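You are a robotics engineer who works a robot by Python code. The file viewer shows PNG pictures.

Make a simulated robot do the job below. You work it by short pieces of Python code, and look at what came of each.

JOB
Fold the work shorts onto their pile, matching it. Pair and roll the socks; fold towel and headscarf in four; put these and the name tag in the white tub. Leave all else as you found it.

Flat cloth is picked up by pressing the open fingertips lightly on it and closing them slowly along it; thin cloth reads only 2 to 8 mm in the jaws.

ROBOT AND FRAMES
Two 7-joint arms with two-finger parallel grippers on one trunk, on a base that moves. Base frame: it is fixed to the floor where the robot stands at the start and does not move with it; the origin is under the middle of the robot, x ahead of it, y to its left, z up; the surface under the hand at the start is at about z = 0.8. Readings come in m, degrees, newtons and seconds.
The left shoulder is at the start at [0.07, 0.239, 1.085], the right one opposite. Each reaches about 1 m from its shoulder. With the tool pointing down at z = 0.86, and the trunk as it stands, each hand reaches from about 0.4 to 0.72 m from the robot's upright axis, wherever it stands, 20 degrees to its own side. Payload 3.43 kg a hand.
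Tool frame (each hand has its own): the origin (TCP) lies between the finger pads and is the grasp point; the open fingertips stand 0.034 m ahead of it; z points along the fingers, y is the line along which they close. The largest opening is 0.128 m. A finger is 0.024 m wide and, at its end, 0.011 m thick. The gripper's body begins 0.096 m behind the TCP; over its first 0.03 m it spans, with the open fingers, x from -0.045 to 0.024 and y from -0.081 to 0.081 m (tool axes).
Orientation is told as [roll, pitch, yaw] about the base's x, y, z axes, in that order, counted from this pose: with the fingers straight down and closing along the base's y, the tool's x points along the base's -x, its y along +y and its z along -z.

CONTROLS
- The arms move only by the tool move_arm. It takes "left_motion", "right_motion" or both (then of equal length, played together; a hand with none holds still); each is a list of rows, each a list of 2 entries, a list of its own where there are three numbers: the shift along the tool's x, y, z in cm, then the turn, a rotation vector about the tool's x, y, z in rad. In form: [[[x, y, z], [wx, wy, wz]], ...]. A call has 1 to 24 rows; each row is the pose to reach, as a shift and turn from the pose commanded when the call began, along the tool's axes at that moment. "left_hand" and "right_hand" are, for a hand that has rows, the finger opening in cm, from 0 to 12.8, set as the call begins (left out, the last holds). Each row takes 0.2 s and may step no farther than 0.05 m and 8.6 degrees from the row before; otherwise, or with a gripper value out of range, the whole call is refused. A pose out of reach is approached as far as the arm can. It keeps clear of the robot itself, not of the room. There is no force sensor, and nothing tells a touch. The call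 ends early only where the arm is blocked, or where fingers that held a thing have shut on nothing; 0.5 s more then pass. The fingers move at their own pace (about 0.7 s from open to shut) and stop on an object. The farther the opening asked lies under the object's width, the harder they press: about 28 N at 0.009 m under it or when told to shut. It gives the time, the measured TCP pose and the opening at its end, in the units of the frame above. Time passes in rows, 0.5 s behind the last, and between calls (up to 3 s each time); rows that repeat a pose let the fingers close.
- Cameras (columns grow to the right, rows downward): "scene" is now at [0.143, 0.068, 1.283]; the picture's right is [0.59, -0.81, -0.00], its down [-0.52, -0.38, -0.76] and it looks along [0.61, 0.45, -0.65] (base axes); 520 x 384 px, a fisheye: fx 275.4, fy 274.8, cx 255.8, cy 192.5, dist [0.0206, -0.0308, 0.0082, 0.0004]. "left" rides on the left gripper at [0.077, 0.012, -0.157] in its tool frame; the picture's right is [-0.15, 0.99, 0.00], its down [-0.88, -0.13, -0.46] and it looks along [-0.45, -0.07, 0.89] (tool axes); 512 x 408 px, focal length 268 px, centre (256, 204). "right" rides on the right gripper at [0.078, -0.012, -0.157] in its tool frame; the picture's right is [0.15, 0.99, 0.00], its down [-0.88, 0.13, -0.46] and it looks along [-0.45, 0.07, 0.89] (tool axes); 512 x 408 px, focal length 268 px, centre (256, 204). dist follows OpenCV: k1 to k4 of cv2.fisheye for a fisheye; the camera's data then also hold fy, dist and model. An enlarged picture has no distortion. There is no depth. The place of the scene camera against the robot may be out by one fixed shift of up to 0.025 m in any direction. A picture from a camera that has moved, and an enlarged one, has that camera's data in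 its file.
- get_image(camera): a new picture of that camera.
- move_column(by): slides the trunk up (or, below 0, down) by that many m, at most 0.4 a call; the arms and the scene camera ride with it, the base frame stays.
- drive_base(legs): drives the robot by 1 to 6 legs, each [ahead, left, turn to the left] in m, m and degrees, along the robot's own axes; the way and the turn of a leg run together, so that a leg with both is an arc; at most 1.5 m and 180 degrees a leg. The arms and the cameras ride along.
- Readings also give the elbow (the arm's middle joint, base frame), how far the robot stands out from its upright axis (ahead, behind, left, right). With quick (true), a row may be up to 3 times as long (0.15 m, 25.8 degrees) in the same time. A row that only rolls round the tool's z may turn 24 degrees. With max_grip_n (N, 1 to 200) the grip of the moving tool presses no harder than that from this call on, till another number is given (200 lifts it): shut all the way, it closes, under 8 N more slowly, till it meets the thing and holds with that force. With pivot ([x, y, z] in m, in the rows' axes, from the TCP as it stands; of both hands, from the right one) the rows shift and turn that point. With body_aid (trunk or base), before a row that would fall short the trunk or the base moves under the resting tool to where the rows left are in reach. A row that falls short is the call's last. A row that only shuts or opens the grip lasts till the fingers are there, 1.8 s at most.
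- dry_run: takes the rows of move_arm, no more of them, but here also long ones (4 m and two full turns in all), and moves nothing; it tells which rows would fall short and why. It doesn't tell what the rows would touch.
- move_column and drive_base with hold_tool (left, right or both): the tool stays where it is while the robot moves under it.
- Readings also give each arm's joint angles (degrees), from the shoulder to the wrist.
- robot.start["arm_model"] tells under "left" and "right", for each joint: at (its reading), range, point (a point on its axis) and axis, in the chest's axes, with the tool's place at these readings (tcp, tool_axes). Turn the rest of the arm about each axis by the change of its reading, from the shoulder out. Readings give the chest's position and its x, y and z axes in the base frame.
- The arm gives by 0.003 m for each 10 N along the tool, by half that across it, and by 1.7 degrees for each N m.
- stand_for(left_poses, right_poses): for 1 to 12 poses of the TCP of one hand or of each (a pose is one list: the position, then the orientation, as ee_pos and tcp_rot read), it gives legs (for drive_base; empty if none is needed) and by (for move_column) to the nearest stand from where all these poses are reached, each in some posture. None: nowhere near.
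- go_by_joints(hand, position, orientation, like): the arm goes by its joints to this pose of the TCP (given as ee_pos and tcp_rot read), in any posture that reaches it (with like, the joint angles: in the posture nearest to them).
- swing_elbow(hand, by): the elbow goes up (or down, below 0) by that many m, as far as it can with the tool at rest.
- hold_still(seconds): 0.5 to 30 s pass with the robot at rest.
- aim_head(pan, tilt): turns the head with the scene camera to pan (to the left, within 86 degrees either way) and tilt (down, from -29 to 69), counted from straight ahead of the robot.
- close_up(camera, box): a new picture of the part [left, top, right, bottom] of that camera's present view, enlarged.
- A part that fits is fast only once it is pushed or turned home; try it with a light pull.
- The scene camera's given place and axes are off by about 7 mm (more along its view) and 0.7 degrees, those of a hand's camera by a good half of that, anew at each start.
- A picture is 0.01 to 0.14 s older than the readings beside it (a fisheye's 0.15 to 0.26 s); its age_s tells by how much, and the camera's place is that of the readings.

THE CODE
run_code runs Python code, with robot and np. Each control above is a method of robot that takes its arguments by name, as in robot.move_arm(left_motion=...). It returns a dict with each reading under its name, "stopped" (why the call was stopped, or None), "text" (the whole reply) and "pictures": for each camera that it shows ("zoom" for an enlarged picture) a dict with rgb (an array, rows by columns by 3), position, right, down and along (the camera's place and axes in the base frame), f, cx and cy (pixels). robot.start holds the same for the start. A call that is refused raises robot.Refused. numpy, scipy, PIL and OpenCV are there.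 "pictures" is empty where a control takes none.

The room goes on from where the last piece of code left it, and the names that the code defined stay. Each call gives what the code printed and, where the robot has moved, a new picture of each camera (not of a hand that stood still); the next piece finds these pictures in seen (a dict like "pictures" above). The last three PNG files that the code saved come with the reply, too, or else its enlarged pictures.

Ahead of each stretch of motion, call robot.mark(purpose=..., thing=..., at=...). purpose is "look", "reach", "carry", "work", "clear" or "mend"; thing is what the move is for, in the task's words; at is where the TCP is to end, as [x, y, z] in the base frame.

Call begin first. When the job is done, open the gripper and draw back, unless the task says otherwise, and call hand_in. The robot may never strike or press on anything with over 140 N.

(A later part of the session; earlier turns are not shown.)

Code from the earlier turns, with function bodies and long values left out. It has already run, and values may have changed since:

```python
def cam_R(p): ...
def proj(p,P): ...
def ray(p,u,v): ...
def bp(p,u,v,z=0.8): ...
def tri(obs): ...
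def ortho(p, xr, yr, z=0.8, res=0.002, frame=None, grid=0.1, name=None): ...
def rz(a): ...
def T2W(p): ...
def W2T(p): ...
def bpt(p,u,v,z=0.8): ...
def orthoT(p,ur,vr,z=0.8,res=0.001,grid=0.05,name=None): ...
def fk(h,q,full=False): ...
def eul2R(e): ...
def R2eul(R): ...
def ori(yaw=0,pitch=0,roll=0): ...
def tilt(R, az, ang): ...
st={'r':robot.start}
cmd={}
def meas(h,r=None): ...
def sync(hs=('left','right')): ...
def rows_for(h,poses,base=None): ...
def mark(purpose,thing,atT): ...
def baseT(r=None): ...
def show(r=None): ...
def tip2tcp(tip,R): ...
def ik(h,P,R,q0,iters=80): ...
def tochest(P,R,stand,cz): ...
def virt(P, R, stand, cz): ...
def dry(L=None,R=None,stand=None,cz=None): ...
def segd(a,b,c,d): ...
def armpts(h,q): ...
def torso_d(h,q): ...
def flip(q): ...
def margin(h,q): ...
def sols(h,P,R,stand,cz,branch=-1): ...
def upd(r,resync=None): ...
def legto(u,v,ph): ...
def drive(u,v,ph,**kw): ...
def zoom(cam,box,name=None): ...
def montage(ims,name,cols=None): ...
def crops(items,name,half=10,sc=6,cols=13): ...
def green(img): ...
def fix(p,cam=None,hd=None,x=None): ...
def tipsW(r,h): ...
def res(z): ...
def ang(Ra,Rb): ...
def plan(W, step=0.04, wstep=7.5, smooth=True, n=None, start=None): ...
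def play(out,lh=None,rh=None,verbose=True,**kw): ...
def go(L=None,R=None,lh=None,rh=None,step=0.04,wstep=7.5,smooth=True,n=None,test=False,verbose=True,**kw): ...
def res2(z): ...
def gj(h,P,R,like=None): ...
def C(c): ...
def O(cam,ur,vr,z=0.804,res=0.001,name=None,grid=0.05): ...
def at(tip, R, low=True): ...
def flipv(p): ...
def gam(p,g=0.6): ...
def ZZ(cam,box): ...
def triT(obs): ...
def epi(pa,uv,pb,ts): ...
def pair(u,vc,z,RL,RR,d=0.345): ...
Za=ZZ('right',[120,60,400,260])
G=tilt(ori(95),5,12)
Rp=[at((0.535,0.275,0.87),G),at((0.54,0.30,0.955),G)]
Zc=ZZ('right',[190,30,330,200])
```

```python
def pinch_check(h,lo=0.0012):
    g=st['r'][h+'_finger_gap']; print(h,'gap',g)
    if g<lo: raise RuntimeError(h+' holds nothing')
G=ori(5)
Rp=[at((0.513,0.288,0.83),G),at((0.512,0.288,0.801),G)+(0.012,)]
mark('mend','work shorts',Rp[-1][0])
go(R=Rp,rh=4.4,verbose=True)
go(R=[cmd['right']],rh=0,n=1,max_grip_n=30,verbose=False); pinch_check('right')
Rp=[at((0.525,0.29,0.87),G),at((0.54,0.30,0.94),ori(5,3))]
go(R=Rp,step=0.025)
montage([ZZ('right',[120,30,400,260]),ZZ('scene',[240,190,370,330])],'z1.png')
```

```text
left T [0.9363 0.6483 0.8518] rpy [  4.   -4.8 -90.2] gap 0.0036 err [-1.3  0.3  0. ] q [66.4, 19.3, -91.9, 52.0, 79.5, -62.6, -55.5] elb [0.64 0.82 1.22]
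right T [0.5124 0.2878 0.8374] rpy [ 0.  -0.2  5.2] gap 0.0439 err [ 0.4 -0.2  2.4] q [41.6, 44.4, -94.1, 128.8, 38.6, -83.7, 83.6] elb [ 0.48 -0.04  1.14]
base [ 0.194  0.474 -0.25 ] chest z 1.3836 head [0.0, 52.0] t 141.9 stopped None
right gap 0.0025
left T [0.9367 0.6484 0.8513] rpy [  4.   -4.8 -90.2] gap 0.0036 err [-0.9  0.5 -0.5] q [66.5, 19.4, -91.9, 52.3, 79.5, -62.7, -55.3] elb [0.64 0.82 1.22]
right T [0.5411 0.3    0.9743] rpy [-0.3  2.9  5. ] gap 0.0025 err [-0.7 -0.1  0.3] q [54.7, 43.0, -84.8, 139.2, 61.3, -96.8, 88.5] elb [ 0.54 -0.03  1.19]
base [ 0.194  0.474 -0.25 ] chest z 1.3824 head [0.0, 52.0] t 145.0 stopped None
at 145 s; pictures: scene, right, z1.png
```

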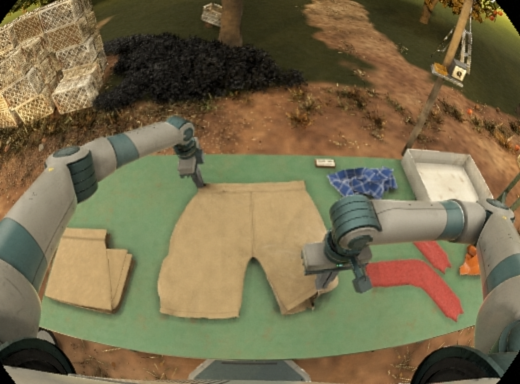

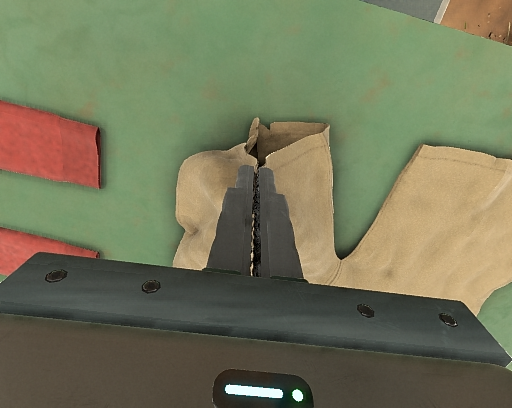

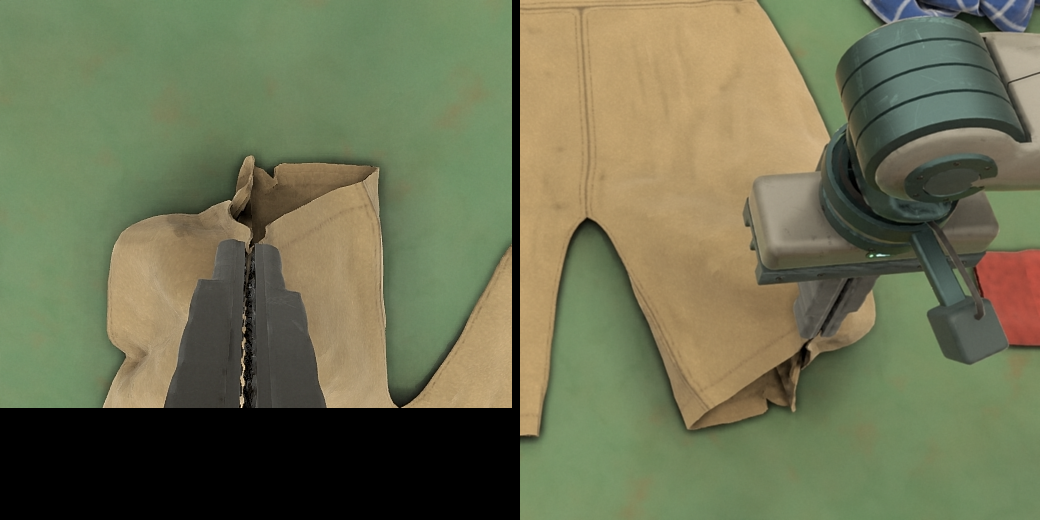

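```python
Rp=[at((0.535,0.265,0.955),ori(5,5)),at((0.53,0.30,0.90),ori(5,3)),at((0.525,0.365,0.828),ori(5))]
go(R=Rp,test=True,step=0.025)
mark('mend','work shorts',Rp[-1][0])
go(R=Rp,step=0.025)
montage([ZZ('right',[60,30,360,260]),ZZ('scene',[240,190,370,330])],'z1.png')
```

```text
9 rows: every row is in reach
left T [0.9364 0.6482 0.8516] rpy [  4.   -4.8 -90.2] gap 0.0036 err [-1.2  0.3 -0.2] q [66.5, 19.4, -91.9, 52.1, 79.5, -62.7, -55.4] elb [0.64 0.82 1.22]
right T [0.5243 0.3648 0.8622] rpy [-0.3  0.1  5. ] gap 0.0025 err [-0.7 -0.2  0.2] q [44.0, 32.8, -92.1, 127.5, 42.7, -92.5, 89.4] elb [0.52 0.03 1.11]
base [ 0.194  0.474 -0.25 ] chest z 1.3829 head [0.0, 52.0] t 148.3 stopped None
at 148 s; pictures: scene, right, z1.png
```

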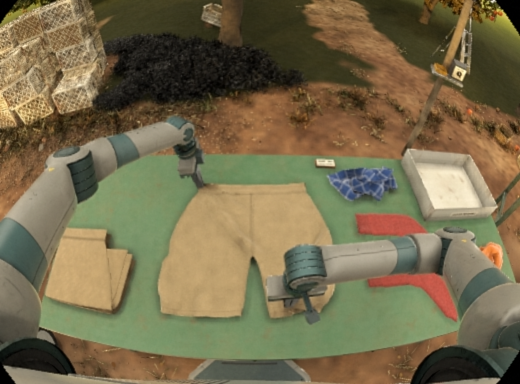

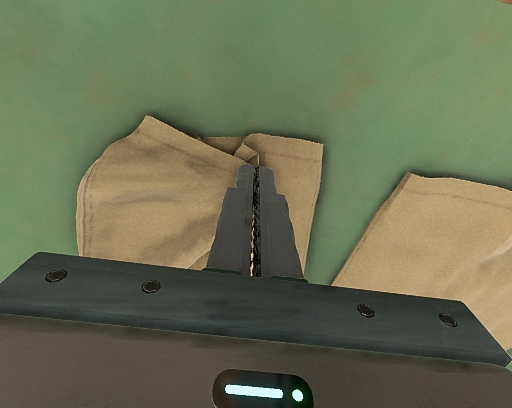

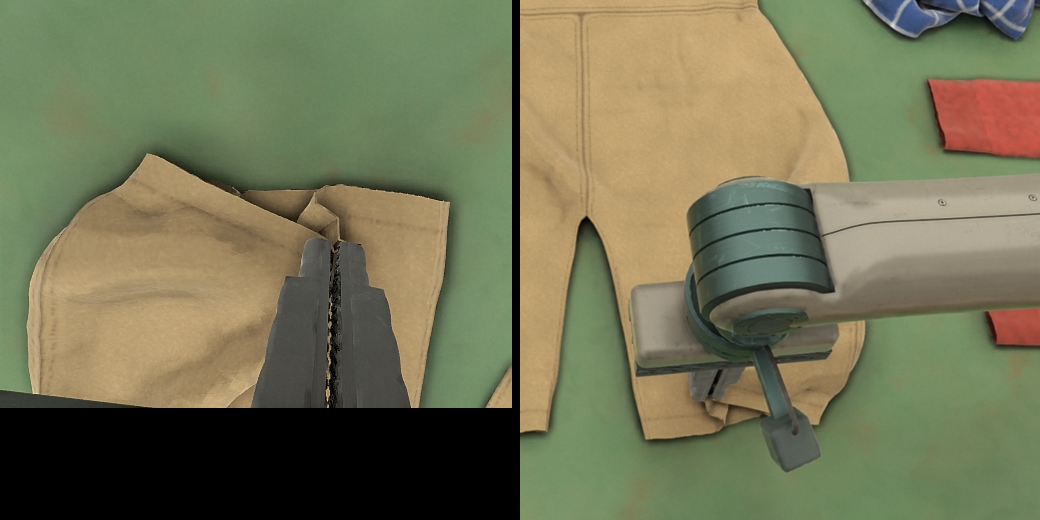

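```python
Za=ZZ('right',[60,80,220,210]); Zb=ZZ('scene',[300,280,345,325])
print(triT([(C('right'),147,115),(C('scene'),322,314)]), bpt(C('right'),147,115,0.81))
montage([Za,Zb,orthoT(Za,(0.46,0.66),(0.18,0.36),0.81,0.0004,0.02)],'z1.png')
```

```text
(array([0.5073, 0.2596, 0.7664]), 2.4) [0.4984224  0.27575301 0.81      ]
at 148 s; pictures: z1.png
```

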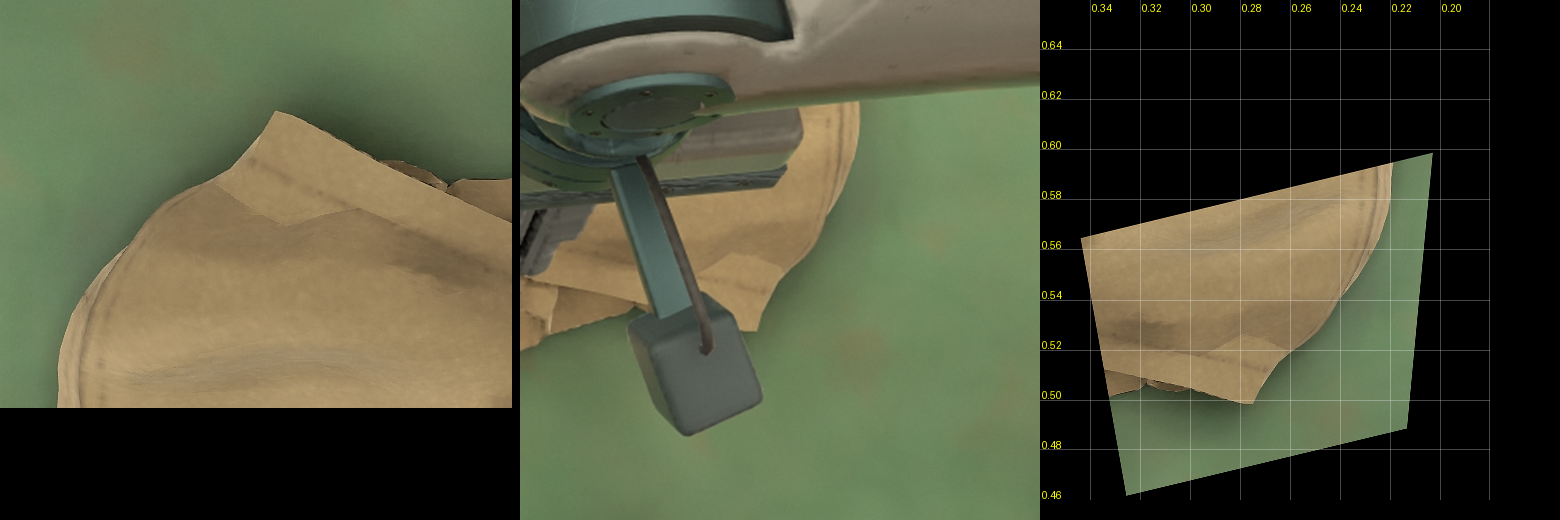

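```python
G=ori(-15)
Rp=[at((0.523,0.36,0.85),ori(0))+(0.015,),at((0.514,0.283,0.84),G),at((0.514,0.281,0.802),G)+(0.012,)]
mark('mend','work shorts',Rp[-1][0])
go(R=Rp,rh=4.0,verbose=True)
go(R=[cmd['right']],rh=0,n=1,max_grip_n=30,verbose=False); pinch_check('right')
Rp=[at((0.508,0.25,0.83),ori(-8)),at((0.50,0.175,0.812),ori(0))]
go(R=Rp,step=0.02)
z=ZZ('scene',[140,160,380,350])
montage([ZZ('right',[160,60,460,280]),z],'z1.png')
```

```text
left T [0.9364 0.6485 0.8519] rpy [  4.   -4.8 -90.2] gap 0.0036 err [-1.2  0.5  0.1] q [66.5, 19.4, -91.9, 52.1, 79.5, -62.7, -55.4] elb [0.64 0.82 1.22]
right T [0.5142 0.2808 0.8386] rpy [  0.1  -0.1 -15. ] gap 0.0395 err [ 0.2 -0.2  2.6] q [38.0, 45.6, -88.9, 129.1, 38.6, -85.4, 100.3] elb [ 0.46 -0.05  1.13]
base [ 0.194  0.474 -0.25 ] chest z 1.3825 head [0.0, 52.0] t 150.3 stopped None
right gap 0.0044
left T [0.9359 0.6473 0.8517] rpy [  3.9  -4.9 -90.3] gap 0.004 err [-1.7 -0.7 -0.1] q [66.4, 19.3, -91.8, 51.9, 79.7, -62.7, -55.6] elb [0.64 0.82 1.22]
right T [0.5009 0.1745 0.8465] rpy [ 0.1 -0.3  0.3] gap 0.0044 err [ 0.9 -0.5  0.5] q [40.0, 61.8, -92.6, 131.4, 39.3, -73.1, 77.9] elb [ 0.41 -0.13  1.2 ]
base [ 0.194  0.474 -0.25 ] chest z 1.383 head [0.0, 52.0] t 157.2 stopped None
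at 157 s; pictures: scene, right, z1.png
```

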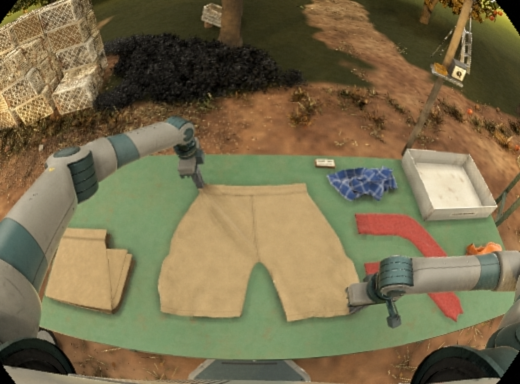

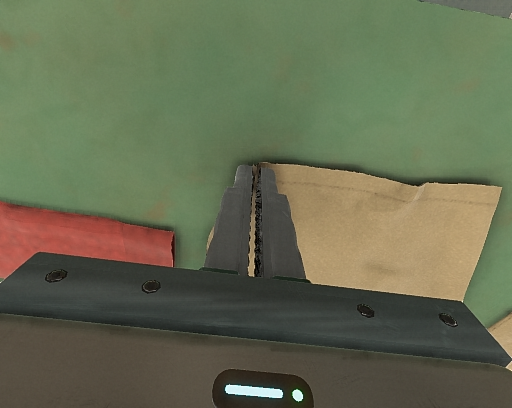

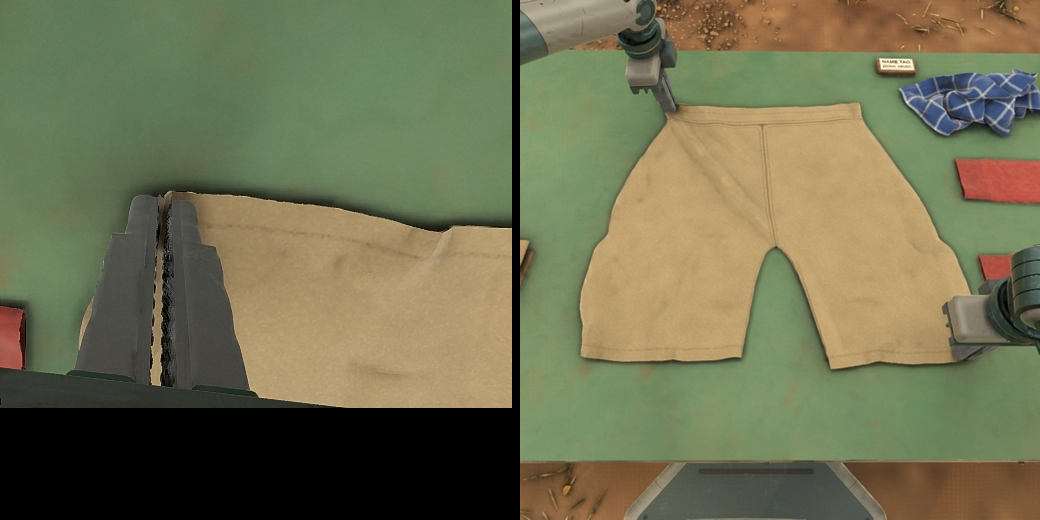

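```python
Rp=[at((0.50,0.142,0.807),ori(0))+(0.012,),at((0.50,0.135,0.83),ori(0))+(0.02,),at((0.56,0.22,0.92),ori(0,3))]
mark('mend','work shorts',Rp[-1][0])
go(R=Rp,rh=3.0,verbose=False)
z=ZZ('scene',[140,160,380,350])
mark('mend','work shorts',(0.5,0.5,0.95))
drive(0.19,0.74,-18,hold_tool='left'); show()
montage([orthoT(z,(0.40,1.0),(0.1,0.85),0.805,0.0011),O('scene',(0.40,1.0),(0.1,0.85),0.805,0.0011)],'o.png')
```

```text
left T [0.9358 0.6511 0.8519] rpy [  3.8  -4.7 -90.4] gap 0.0034 err [0. 0. 0.] q [66.7, 16.6, -93.1, 53.3, 76.4, -62.9, -32.7] elb [0.72 0.92 1.22]
right T [0.4618 0.3877 0.9543] rpy [ -0.    2.9 -17.4] gap 0.0304 err [0. 0. 0.] q [54.3, 56.0, -85.7, 135.3, 60.7, -86.8, 79.2] elb [0.29 0.1  1.23]
base [  0.192   0.74  -17.75 ] chest z 1.3838 head [0.0, 52.0] t 165.6 stopped None
at 166 s; pictures: scene, right, left, o.png
```

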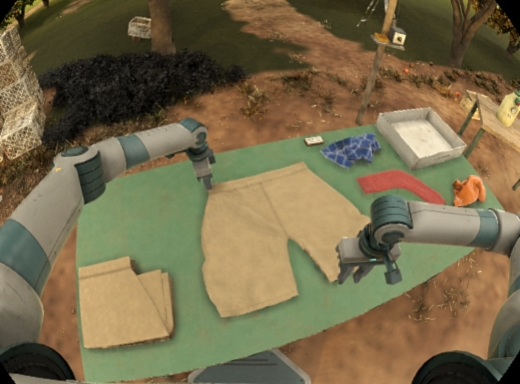

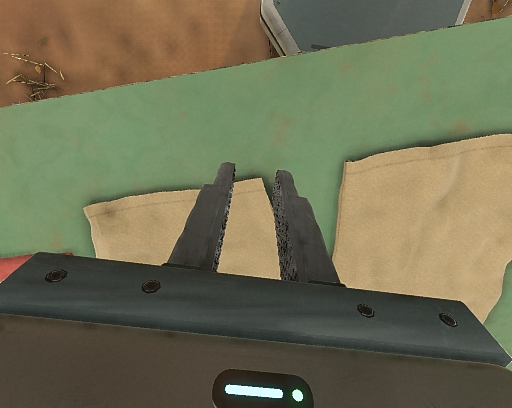

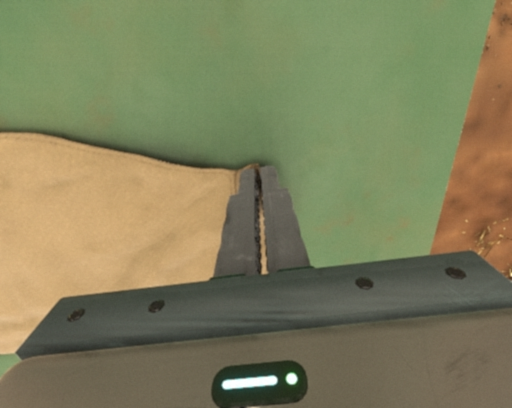

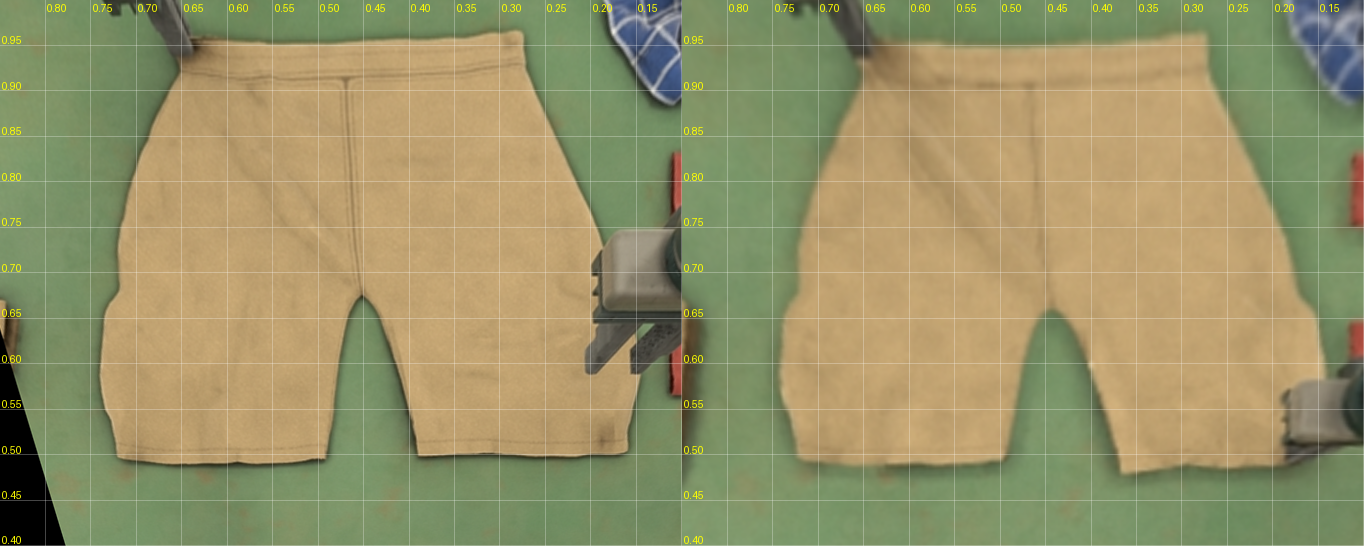

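```python
Za=ZZ('right',[60,150,290,270]); z=ZZ('scene',[190,150,400,340])
montage([Za,orthoT(C('right'),(0.44,0.70),(0.1,0.55),0.805,0.0008),orthoT(z,(0.40,1.0),(0.1,0.85),0.805,0.0012)],'o.png')
```

```text
at 166 s; pictures: o.png
```

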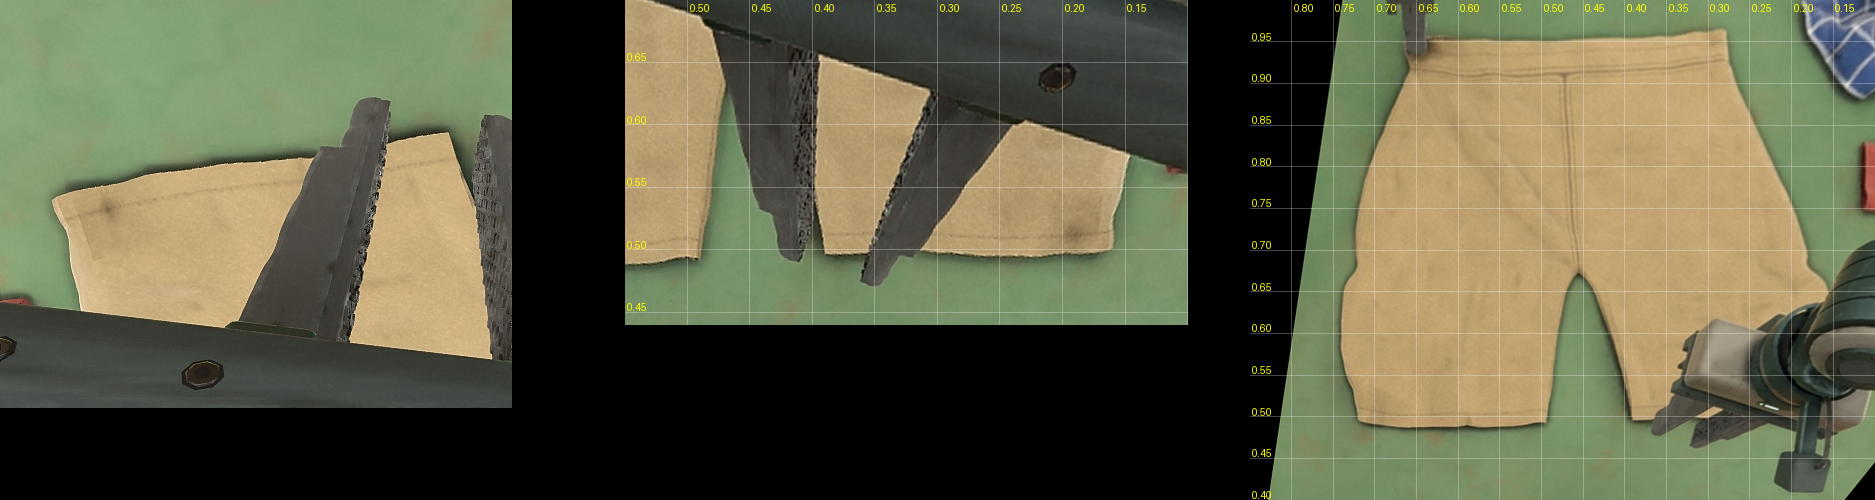

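```python
G=ori(3)
Rp=[at((0.53,0.66,0.87),G),at((0.54,0.712,0.83),G),at((0.54,0.712,0.8005),G)+(0.012,)]
go(R=Rp,test=True)
mark('reach','work shorts',Rp[-1][0])
go(R=Rp,rh=4.8)
z1=ZZ('right',[180,100,340,220])
mark('work','work shorts',(0.54,0.70,0.835))
go(R=[at((0.54,0.698,0.8005),G)],rh=0,n=3,max_grip_n=30); pinch_check('right')
montage([z1,ZZ('right',[180,100,340,220])],'z1.png')
```

```text
12 rows: every row is in reach
left T [0.936  0.6519 0.852 ] rpy [  3.8  -4.7 -90.4] gap 0.0034 err [0.2 0.8 0.1] q [66.8, 16.7, -93.1, 53.5, 76.4, -62.9, -32.6] elb [0.72 0.92 1.22]
right T [0.5402 0.7129 0.8367] rpy [0.1 0.  3. ] gap 0.0483 err [0.2 0.9 2.2] q [48.2, 6.3, -97.9, 105.5, 46.5, -90.4, 81.3] elb [0.48 0.38 1.09]
base [  0.192   0.74  -17.75 ] chest z 1.3833 head [0.0, 52.0] t 168.4 stopped None
left T [0.9361 0.6517 0.8517] rpy [  3.8  -4.7 -90.4] gap 0.0034 err [ 0.4  0.6 -0.2] q [66.8, 16.6, -93.1, 53.4, 76.4, -62.9, -32.6] elb [0.72 0.92 1.22]
right T [0.5405 0.7002 0.8367] rpy [0.1 0.1 3.2] gap 0.0042 err [0.5 2.2 2.2] q [48.4, 7.9, -97.6, 106.4, 46.7, -90.2, 80.6] elb [0.48 0.37 1.1 ]
base [  0.192   0.74  -17.75 ] chest z 1.3831 head [0.0, 52.0] t 169.4 stopped None
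right gap 0.0042
at 169 s; pictures: scene, right, z1.png
```

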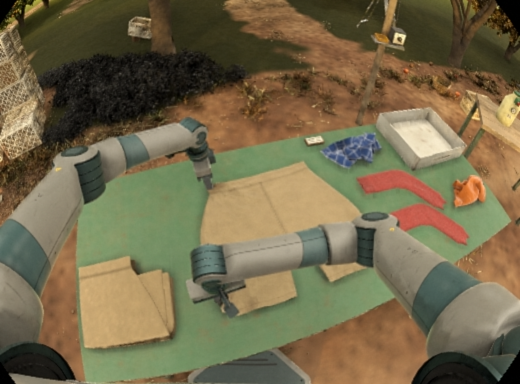

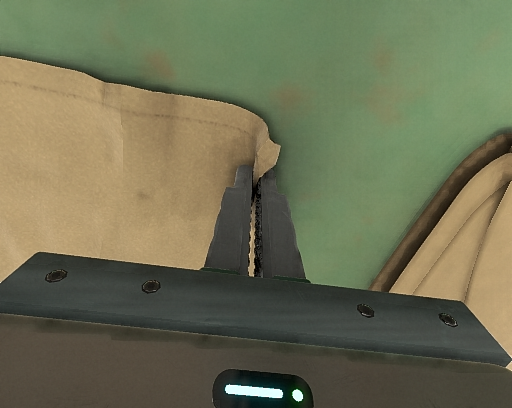

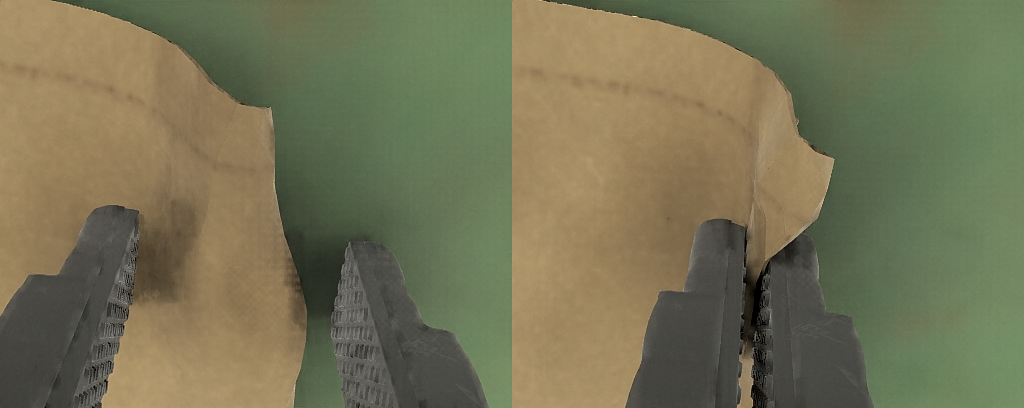

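```python
Lp=[at((0.938,0.63,0.855),tilt(ori(-50),0,5)),at((0.936,0.60,0.882),tilt(ori(0),-20,6))]
Rp=[at((0.542,0.665,0.87),G),at((0.546,0.582,0.945),ori(3,3))]
go(L=Lp,R=Rp,test=True,step=0.025)
mark('work','work shorts',Rp[-1][0])
go(L=Lp,R=Rp,step=0.025); pinch_check('right'); pinch_check('left')
z1=ZZ('scene',[170,150,370,340])
b=baseT(); mark('work','work shorts',cmd['right'][0]+[0,-0.265,0])
drive(b[0],b[1]-0.265,b[2]); show()
montage([z1,ZZ('scene',[230,150,430,340])],'z1.png')
```

```text
13 rows: every row is in reach
left T [0.9328 0.601  0.9157] rpy [-2.  -5.5  0.2] gap 0.0034 err [ 0.1 -0.3 -0.1] q [69.3, 12.7, -87.1, 56.0, 69.8, -73.0, 63.3] elb [0.72 0.89 1.24]
right T [0.5481 0.5822 0.979 ] rpy [-0.3  2.9  3.1] gap 0.004 err [0.3 0.1 0. ] q [59.8, 22.1, -86.7, 124.9, 64.8, -99.6, 79.5] elb [0.48 0.26 1.18]
base [  0.192   0.74  -17.75 ] chest z 1.3842 head [0.0, 52.0] t 172.6 stopped None
right gap 0.004
left gap 0.0034
left T [0.9319 0.3376 0.9158] rpy [-1.9 -5.6  0.1] gap 0.0034 err [0. 0. 0.] q [69.4, 12.7, -87.2, 56.1, 69.6, -73.0, 63.4] elb [0.72 0.62 1.24]
right T [0.5476 0.3181 0.9789] rpy [-0.2  2.9  3. ] gap 0.004 err [0. 0. 0.] q [59.8, 22.2, -86.6, 124.8, 64.8, -99.5, 79.3] elb [ 0.48 -0.01  1.18]
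base [  0.186   0.48  -17.35 ] chest z 1.3842 head [0.0, 52.0] t 175.4 stopped None
at 176 s; pictures: scene, right, left, z1.png
```

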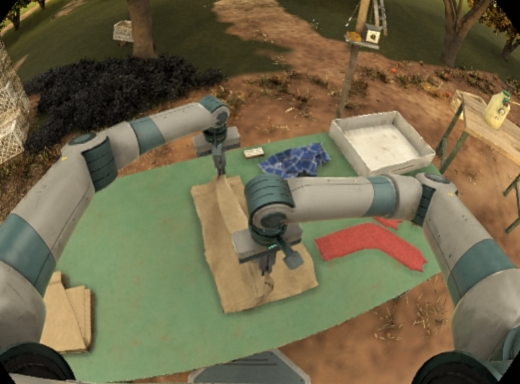

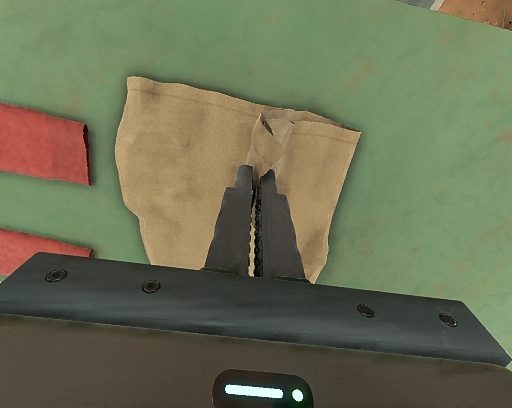

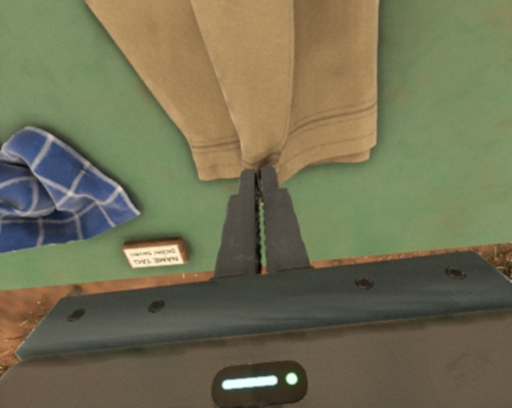

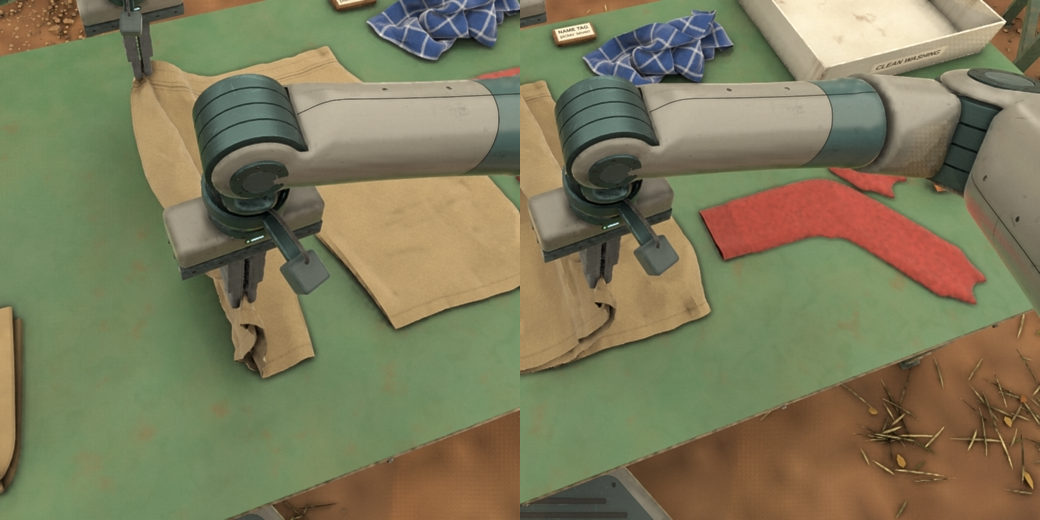

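```python
Lp=[at((0.942,0.315,0.85),tilt(ori(50),-10,7)),at((0.947,0.298,0.816),tilt(ori(88),-10,8))]
Rp=[at((0.548,0.25,0.885),tilt(ori(3),90,15)),at((0.549,0.198,0.818),tilt(ori(3),90,38))]
go(L=Lp,R=Rp,test=True,step=0.025)
mark('work','work shorts',Rp[-1][0])
go(L=Lp,R=Rp,step=0.025)
z=ZZ('scene',[170,150,360,330])
montage([z,orthoT(z,(0.42,1.0),(0.1,0.55),0.806,0.001),ZZ('right',[190,40,450,240])],'o.png')
```

```text
12 rows: every row is in reach
left T [0.9422 0.2979 0.8494] rpy [-8.   0.8 87.9] gap 0.0034 err [-0.1 -0.9 -0.3] q [62.8, -0.2, -77.9, 32.5, 59.0, -67.5, 141.1] elb [0.68 0.53 1.2 ]
right T [0.5491 0.1757 0.8447] rpy [38.1 -1.8  2.5] gap 0.004 err [ 0.1 -1.3 -0.1] q [40.1, 50.1, -76.8, 100.9, 92.1, -53.4, 13.8] elb [ 0.28 -0.13  1.16]
base [  0.186   0.48  -17.45 ] chest z 1.3842 head [0.0, 52.0] t 179.3 stopped None
at 180 s; pictures: scene, right, left, o.png
```

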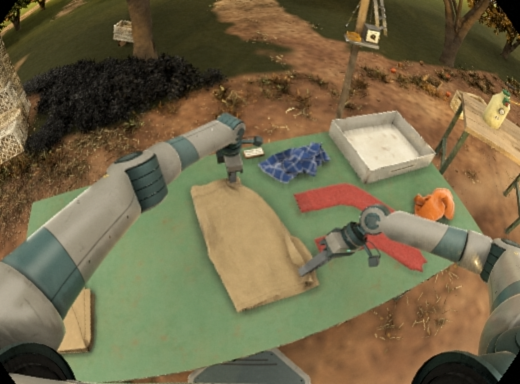

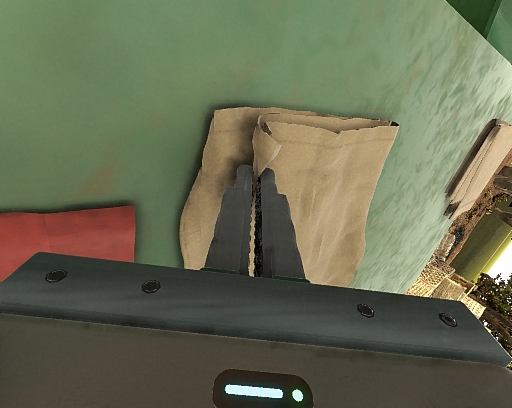

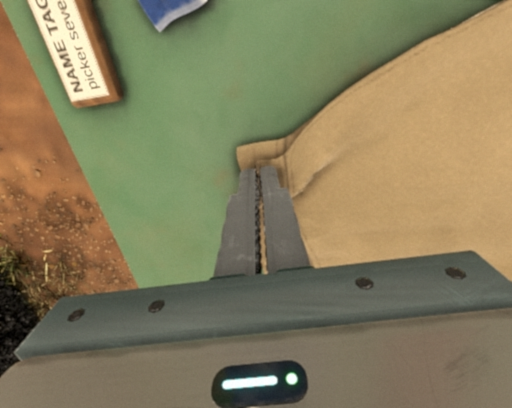

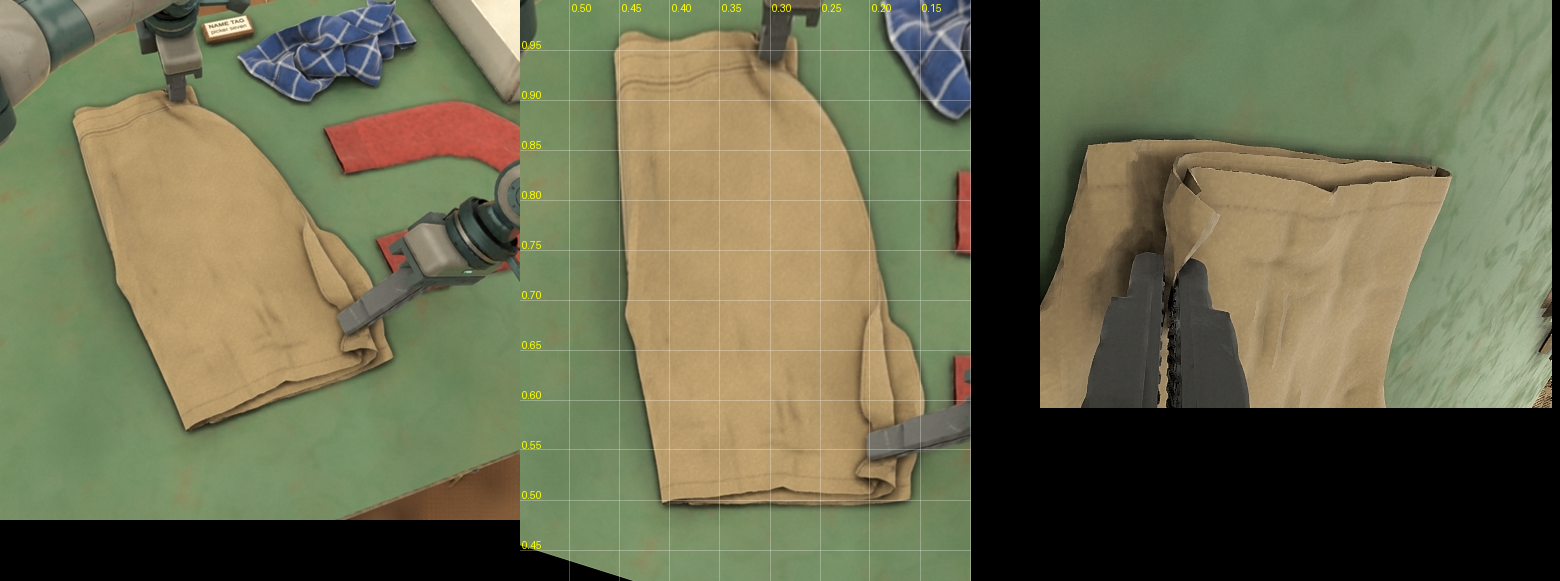

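```python
Rp=[at((0.546,0.192,0.815),tilt(ori(3),90,8)),at((0.535,0.13,0.812),ori(3))+(0.018,),at((0.535,0.122,0.84),ori(3)),at((0.58,0.10,0.93),ori(25,-10))]
Lp=[at((0.95,0.298,0.82),tilt(ori(88),-10,8)),at((0.952,0.298,0.85),tilt(ori(86),-10,8)),at((0.93,0.31,0.89),tilt(ori(75),-10,6)),at((0.82,0.40,0.95),ori(40))]
go(L=Lp,R=Rp,test=True)
mark('clear','work shorts',Rp[-1][0])
go(L=Lp,R=Rp,lh=2.6,rh=3.0)
z=ZZ('scene',[170,150,360,330])
montage([z,orthoT(z,(0.42,1.0),(0.1,0.55),0.806,0.001),ZZ('right',[250,20,512,240])],'o.png')
```

```text
14 rows: every row is in reach
left T [0.8195 0.3993 0.9841] rpy [ 0.   0.  40.1] gap 0.0262 err [-0.5 -0.7  0.1] q [69.0, 27.0, -82.9, 90.9, 71.2, -87.6, 120.7] elb [0.73 0.73 1.25]
right T [0.5746 0.0966 0.9629] rpy [ -0.1 -10.   25. ] gap 0.0298 err [-0.  -0.9 -0.6] q [60.3, 55.2, -85.7, 124.2, 59.6, -74.1, 28.3] elb [ 0.31 -0.16  1.25]
base [  0.186   0.48  -17.35 ] chest z 1.3846 head [0.0, 52.0] t 187.0 stopped None
at 187 s; pictures: scene, right, left, o.png
```

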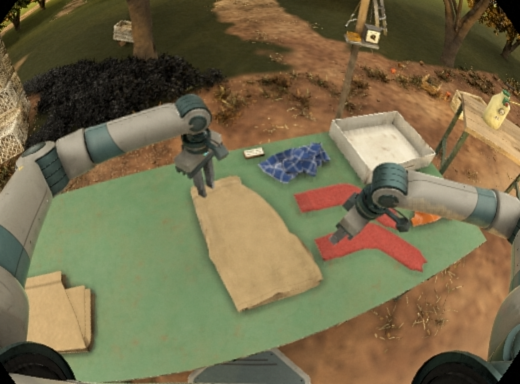

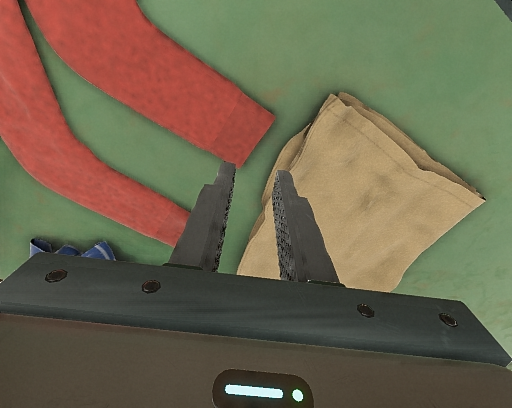

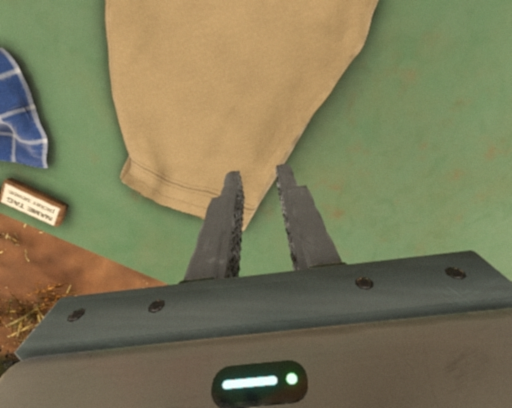

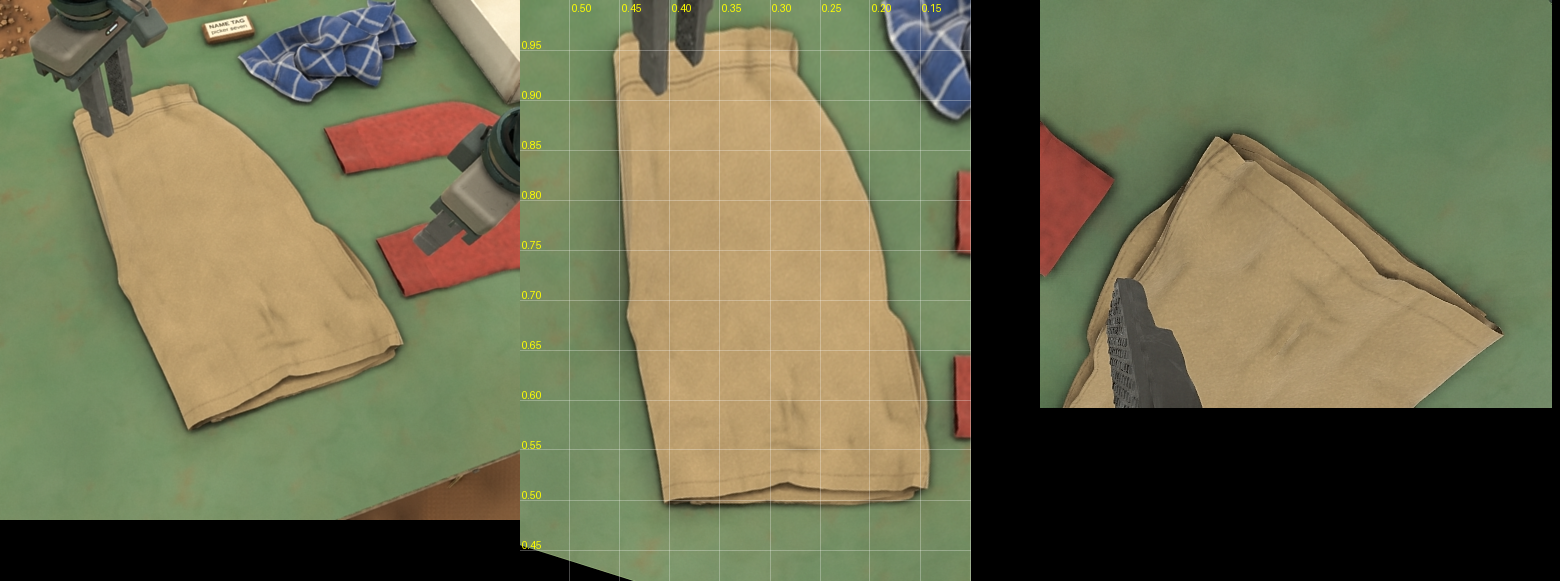

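```python
mark('reach','work shorts',(0.72,0.43,0.98))
drive(0.06,0.33,0); show()
YL=ori(-90+2)
La=[at((0.70,0.30,0.89),ori(-55)),at((0.702,0.255,0.83),YL),at((0.702,0.255,0.8035),YL)+(0.01,)]
SR=ori(92,-65)
Ra=[at((0.62,0.06,0.92),ori(75,-35)),at((0.68,0.08,0.88),ori(90,-58)),at((0.69,0.10,0.865),SR)]
go(L=La,R=Ra,test=True)
z=ZZ('scene',[180,130,340,300])
montage([z,orthoT(z,(0.42,1.0),(0.1,0.55),0.806,0.001)],'o.png')
```

```text
left T [0.6878 0.4388 0.9832] rpy [ 0.   0.  57.2] gap 0.0262 err [0. 0. 0.] q [69.0, 27.0, -82.9, 90.8, 71.1, -87.5, 120.7] elb [0.5  0.73 1.25]
right T [0.5433 0.0771 0.9629] rpy [ -0.1 -10.   42.3] gap 0.0298 err [0. 0. 0.] q [60.3, 55.2, -85.7, 124.2, 59.6, -74.1, 28.3] elb [ 0.36 -0.25  1.25]
base [ 0.061  0.328 -0.55 ] chest z 1.3846 head [0.0, 52.0] t 189.4 stopped None
23 rows: every row is in reach
at 189 s; pictures: scene, right, left, o.png
```

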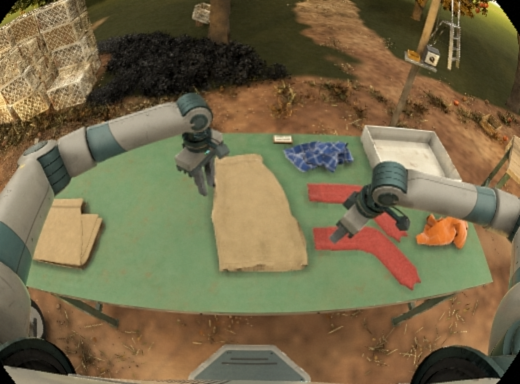

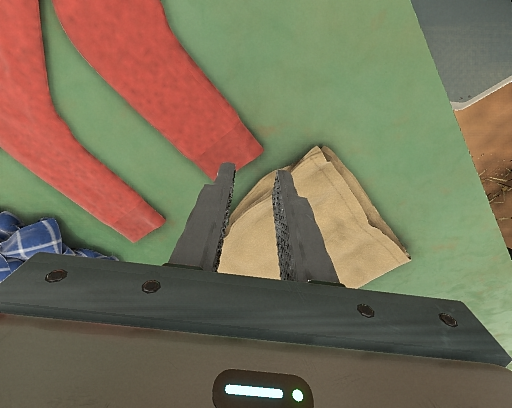

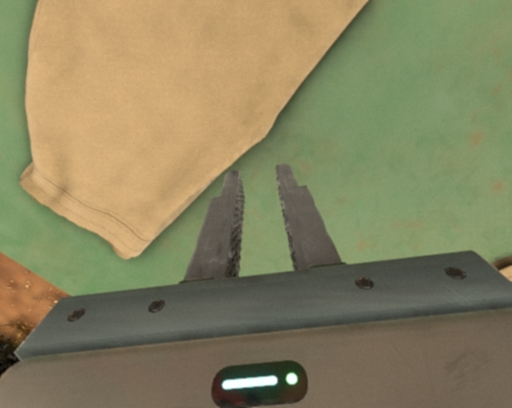

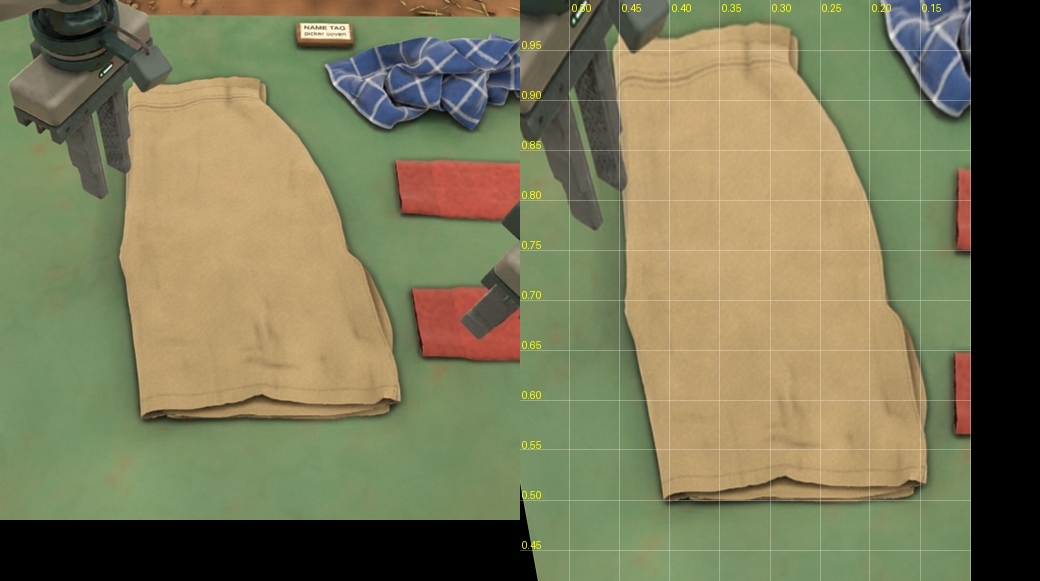

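```python
YL=ori(-87.5)
La=[at((0.70,0.30,0.89),ori(-55)),at((0.709,0.258,0.83),YL),at((0.709,0.258,0.8032),YL)+(0.01,)]
SR=ori(92.5,-65)
Ra=[at((0.63,0.06,0.92),ori(75,-35)),at((0.69,0.08,0.885),ori(90,-58)),at((0.697,0.09,0.875),SR)]
mark('reach','work shorts',La[-1][0])
go(L=La,R=Ra,lh=7.5,rh=4.0)
mark('work','work shorts',La[-1][0])
go(L=[cmd['left']],lh=0,n=10,max_grip_n=7.9)
go(L=[cmd['left']],lh=0,n=1,max_grip_n=30)
montage([flipv(ZZ('right',[130,40,390,250])),ZZ('left',[170,90,350,230]),ZZ('scene',[200,140,340,290])],'z1.png')
```

```text
left T [0.7091 0.2572 0.839 ] rpy [  0.    0.2 -87.3] gap 0.0745 err [ 0.1 -0.8  1.8] q [65.4, -2.3, -98.3, 51.9, 73.9, -69.7, -27.9] elb [0.52 0.51 1.2 ]
right T [0.6978 0.0596 0.8902] rpy [  0.  -65.1  92.6] gap 0.0399 err [-0.5  0.4  0.8] q [47.1, 36.3, -64.4, 44.2, 135.3, -77.6, -112.6] elb [ 0.4  -0.15  1.15]
base [ 0.061  0.328 -0.55 ] chest z 1.3848 head [0.0, 52.0] t 195.1 stopped None
left T [0.7097 0.2571 0.839 ] rpy [  0.1   0.2 -87.8] gap 0.0155 err [ 0.7 -0.9  1.8] q [65.3, -2.3, -98.0, 51.9, 73.5, -69.8, -28.5] elb [0.52 0.51 1.2 ]
right T [0.6982 0.0592 0.8898] rpy [  0.1 -65.1  92.5] gap 0.0399 err [-0.2  0.   0.4] q [47.1, 36.2, -64.4, 44.0, 135.3, -77.7, -112.6] elb [ 0.4  -0.15  1.15]
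base [ 0.061  0.328 -0.55 ] chest z 1.3848 head [0.0, 52.0] t 201.6 stopped None
left T [0.7098 0.257  0.839 ] rpy [  0.2   0.2 -87.6] gap 0.0103 err [ 0.8 -1.   1.8] q [65.3, -2.3, -98.0, 52.0, 73.3, -69.8, -28.1] elb [0.52 0.51 1.2 ]
right T [0.6982 0.0591 0.8898] rpy [ -0.  -65.1  92.5] gap 0.0399 err [-0.2 -0.1  0.4] q [47.1, 36.2, -64.4, 43.9, 135.3, -77.7, -112.6] elb [ 0.4  -0.15  1.15]
base [ 0.061  0.328 -0.55 ] chest z 1.3848 head [0.0, 52.0] t 202.5 stopped None
at 203 s; pictures: scene, right, left, z1.png
```

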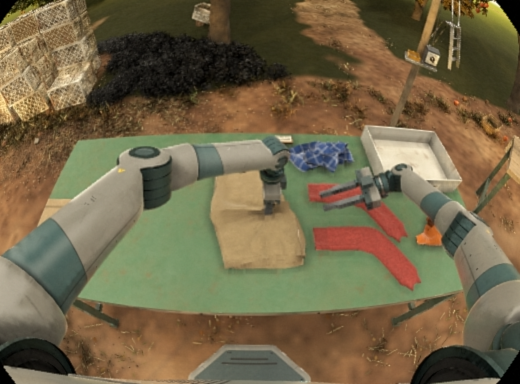

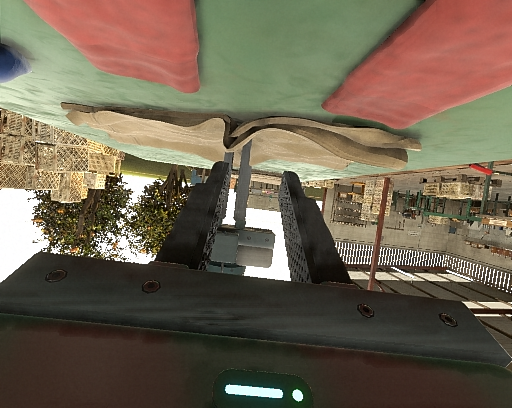

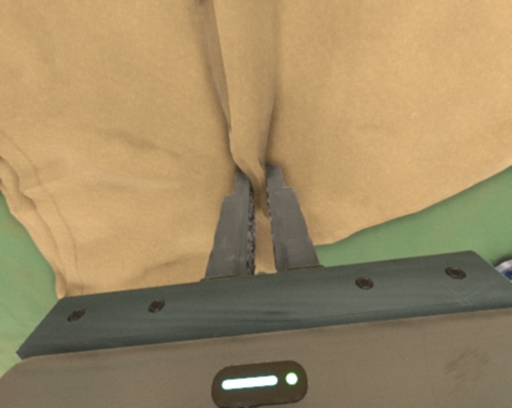

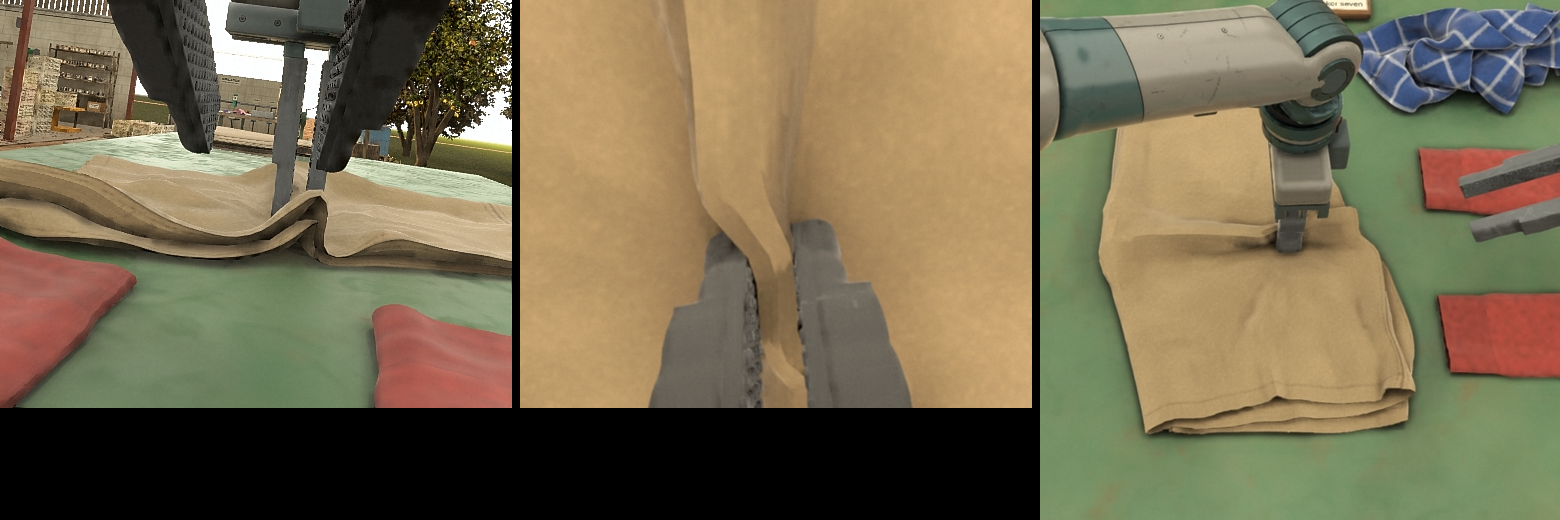

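```python
mark('work','work shorts',(0.709,0.258,0.92))
go(L=[at((0.709,0.258,0.888),YL)],step=0.018)
Zr=flipv(ZZ('right',[130,70,390,280])); Zs=ZZ('scene',[200,140,340,290])
montage([gam(Zr,0.75),Zs],'z1.png')
```

```text
left T [0.7093 0.2573 0.9224] rpy [  0.1   0.3 -87.6] gap 0.0101 err [ 0.3 -0.7  0.4] q [72.2, 1.7, -96.6, 64.1, 76.4, -76.1, -22.0] elb [0.54 0.54 1.25]
right T [0.6983 0.0593 0.8896] rpy [  0.1 -65.1  92.5] gap 0.0399 err [-0.   0.1  0.2] q [47.1, 36.3, -64.4, 44.2, 135.3, -77.6, -112.6] elb [ 0.4  -0.15  1.15]
base [ 0.061  0.328 -0.55 ] chest z 1.3844 head [0.0, 52.0] t 204.1 stopped None
at 204 s; pictures: scene, left, z1.png
```

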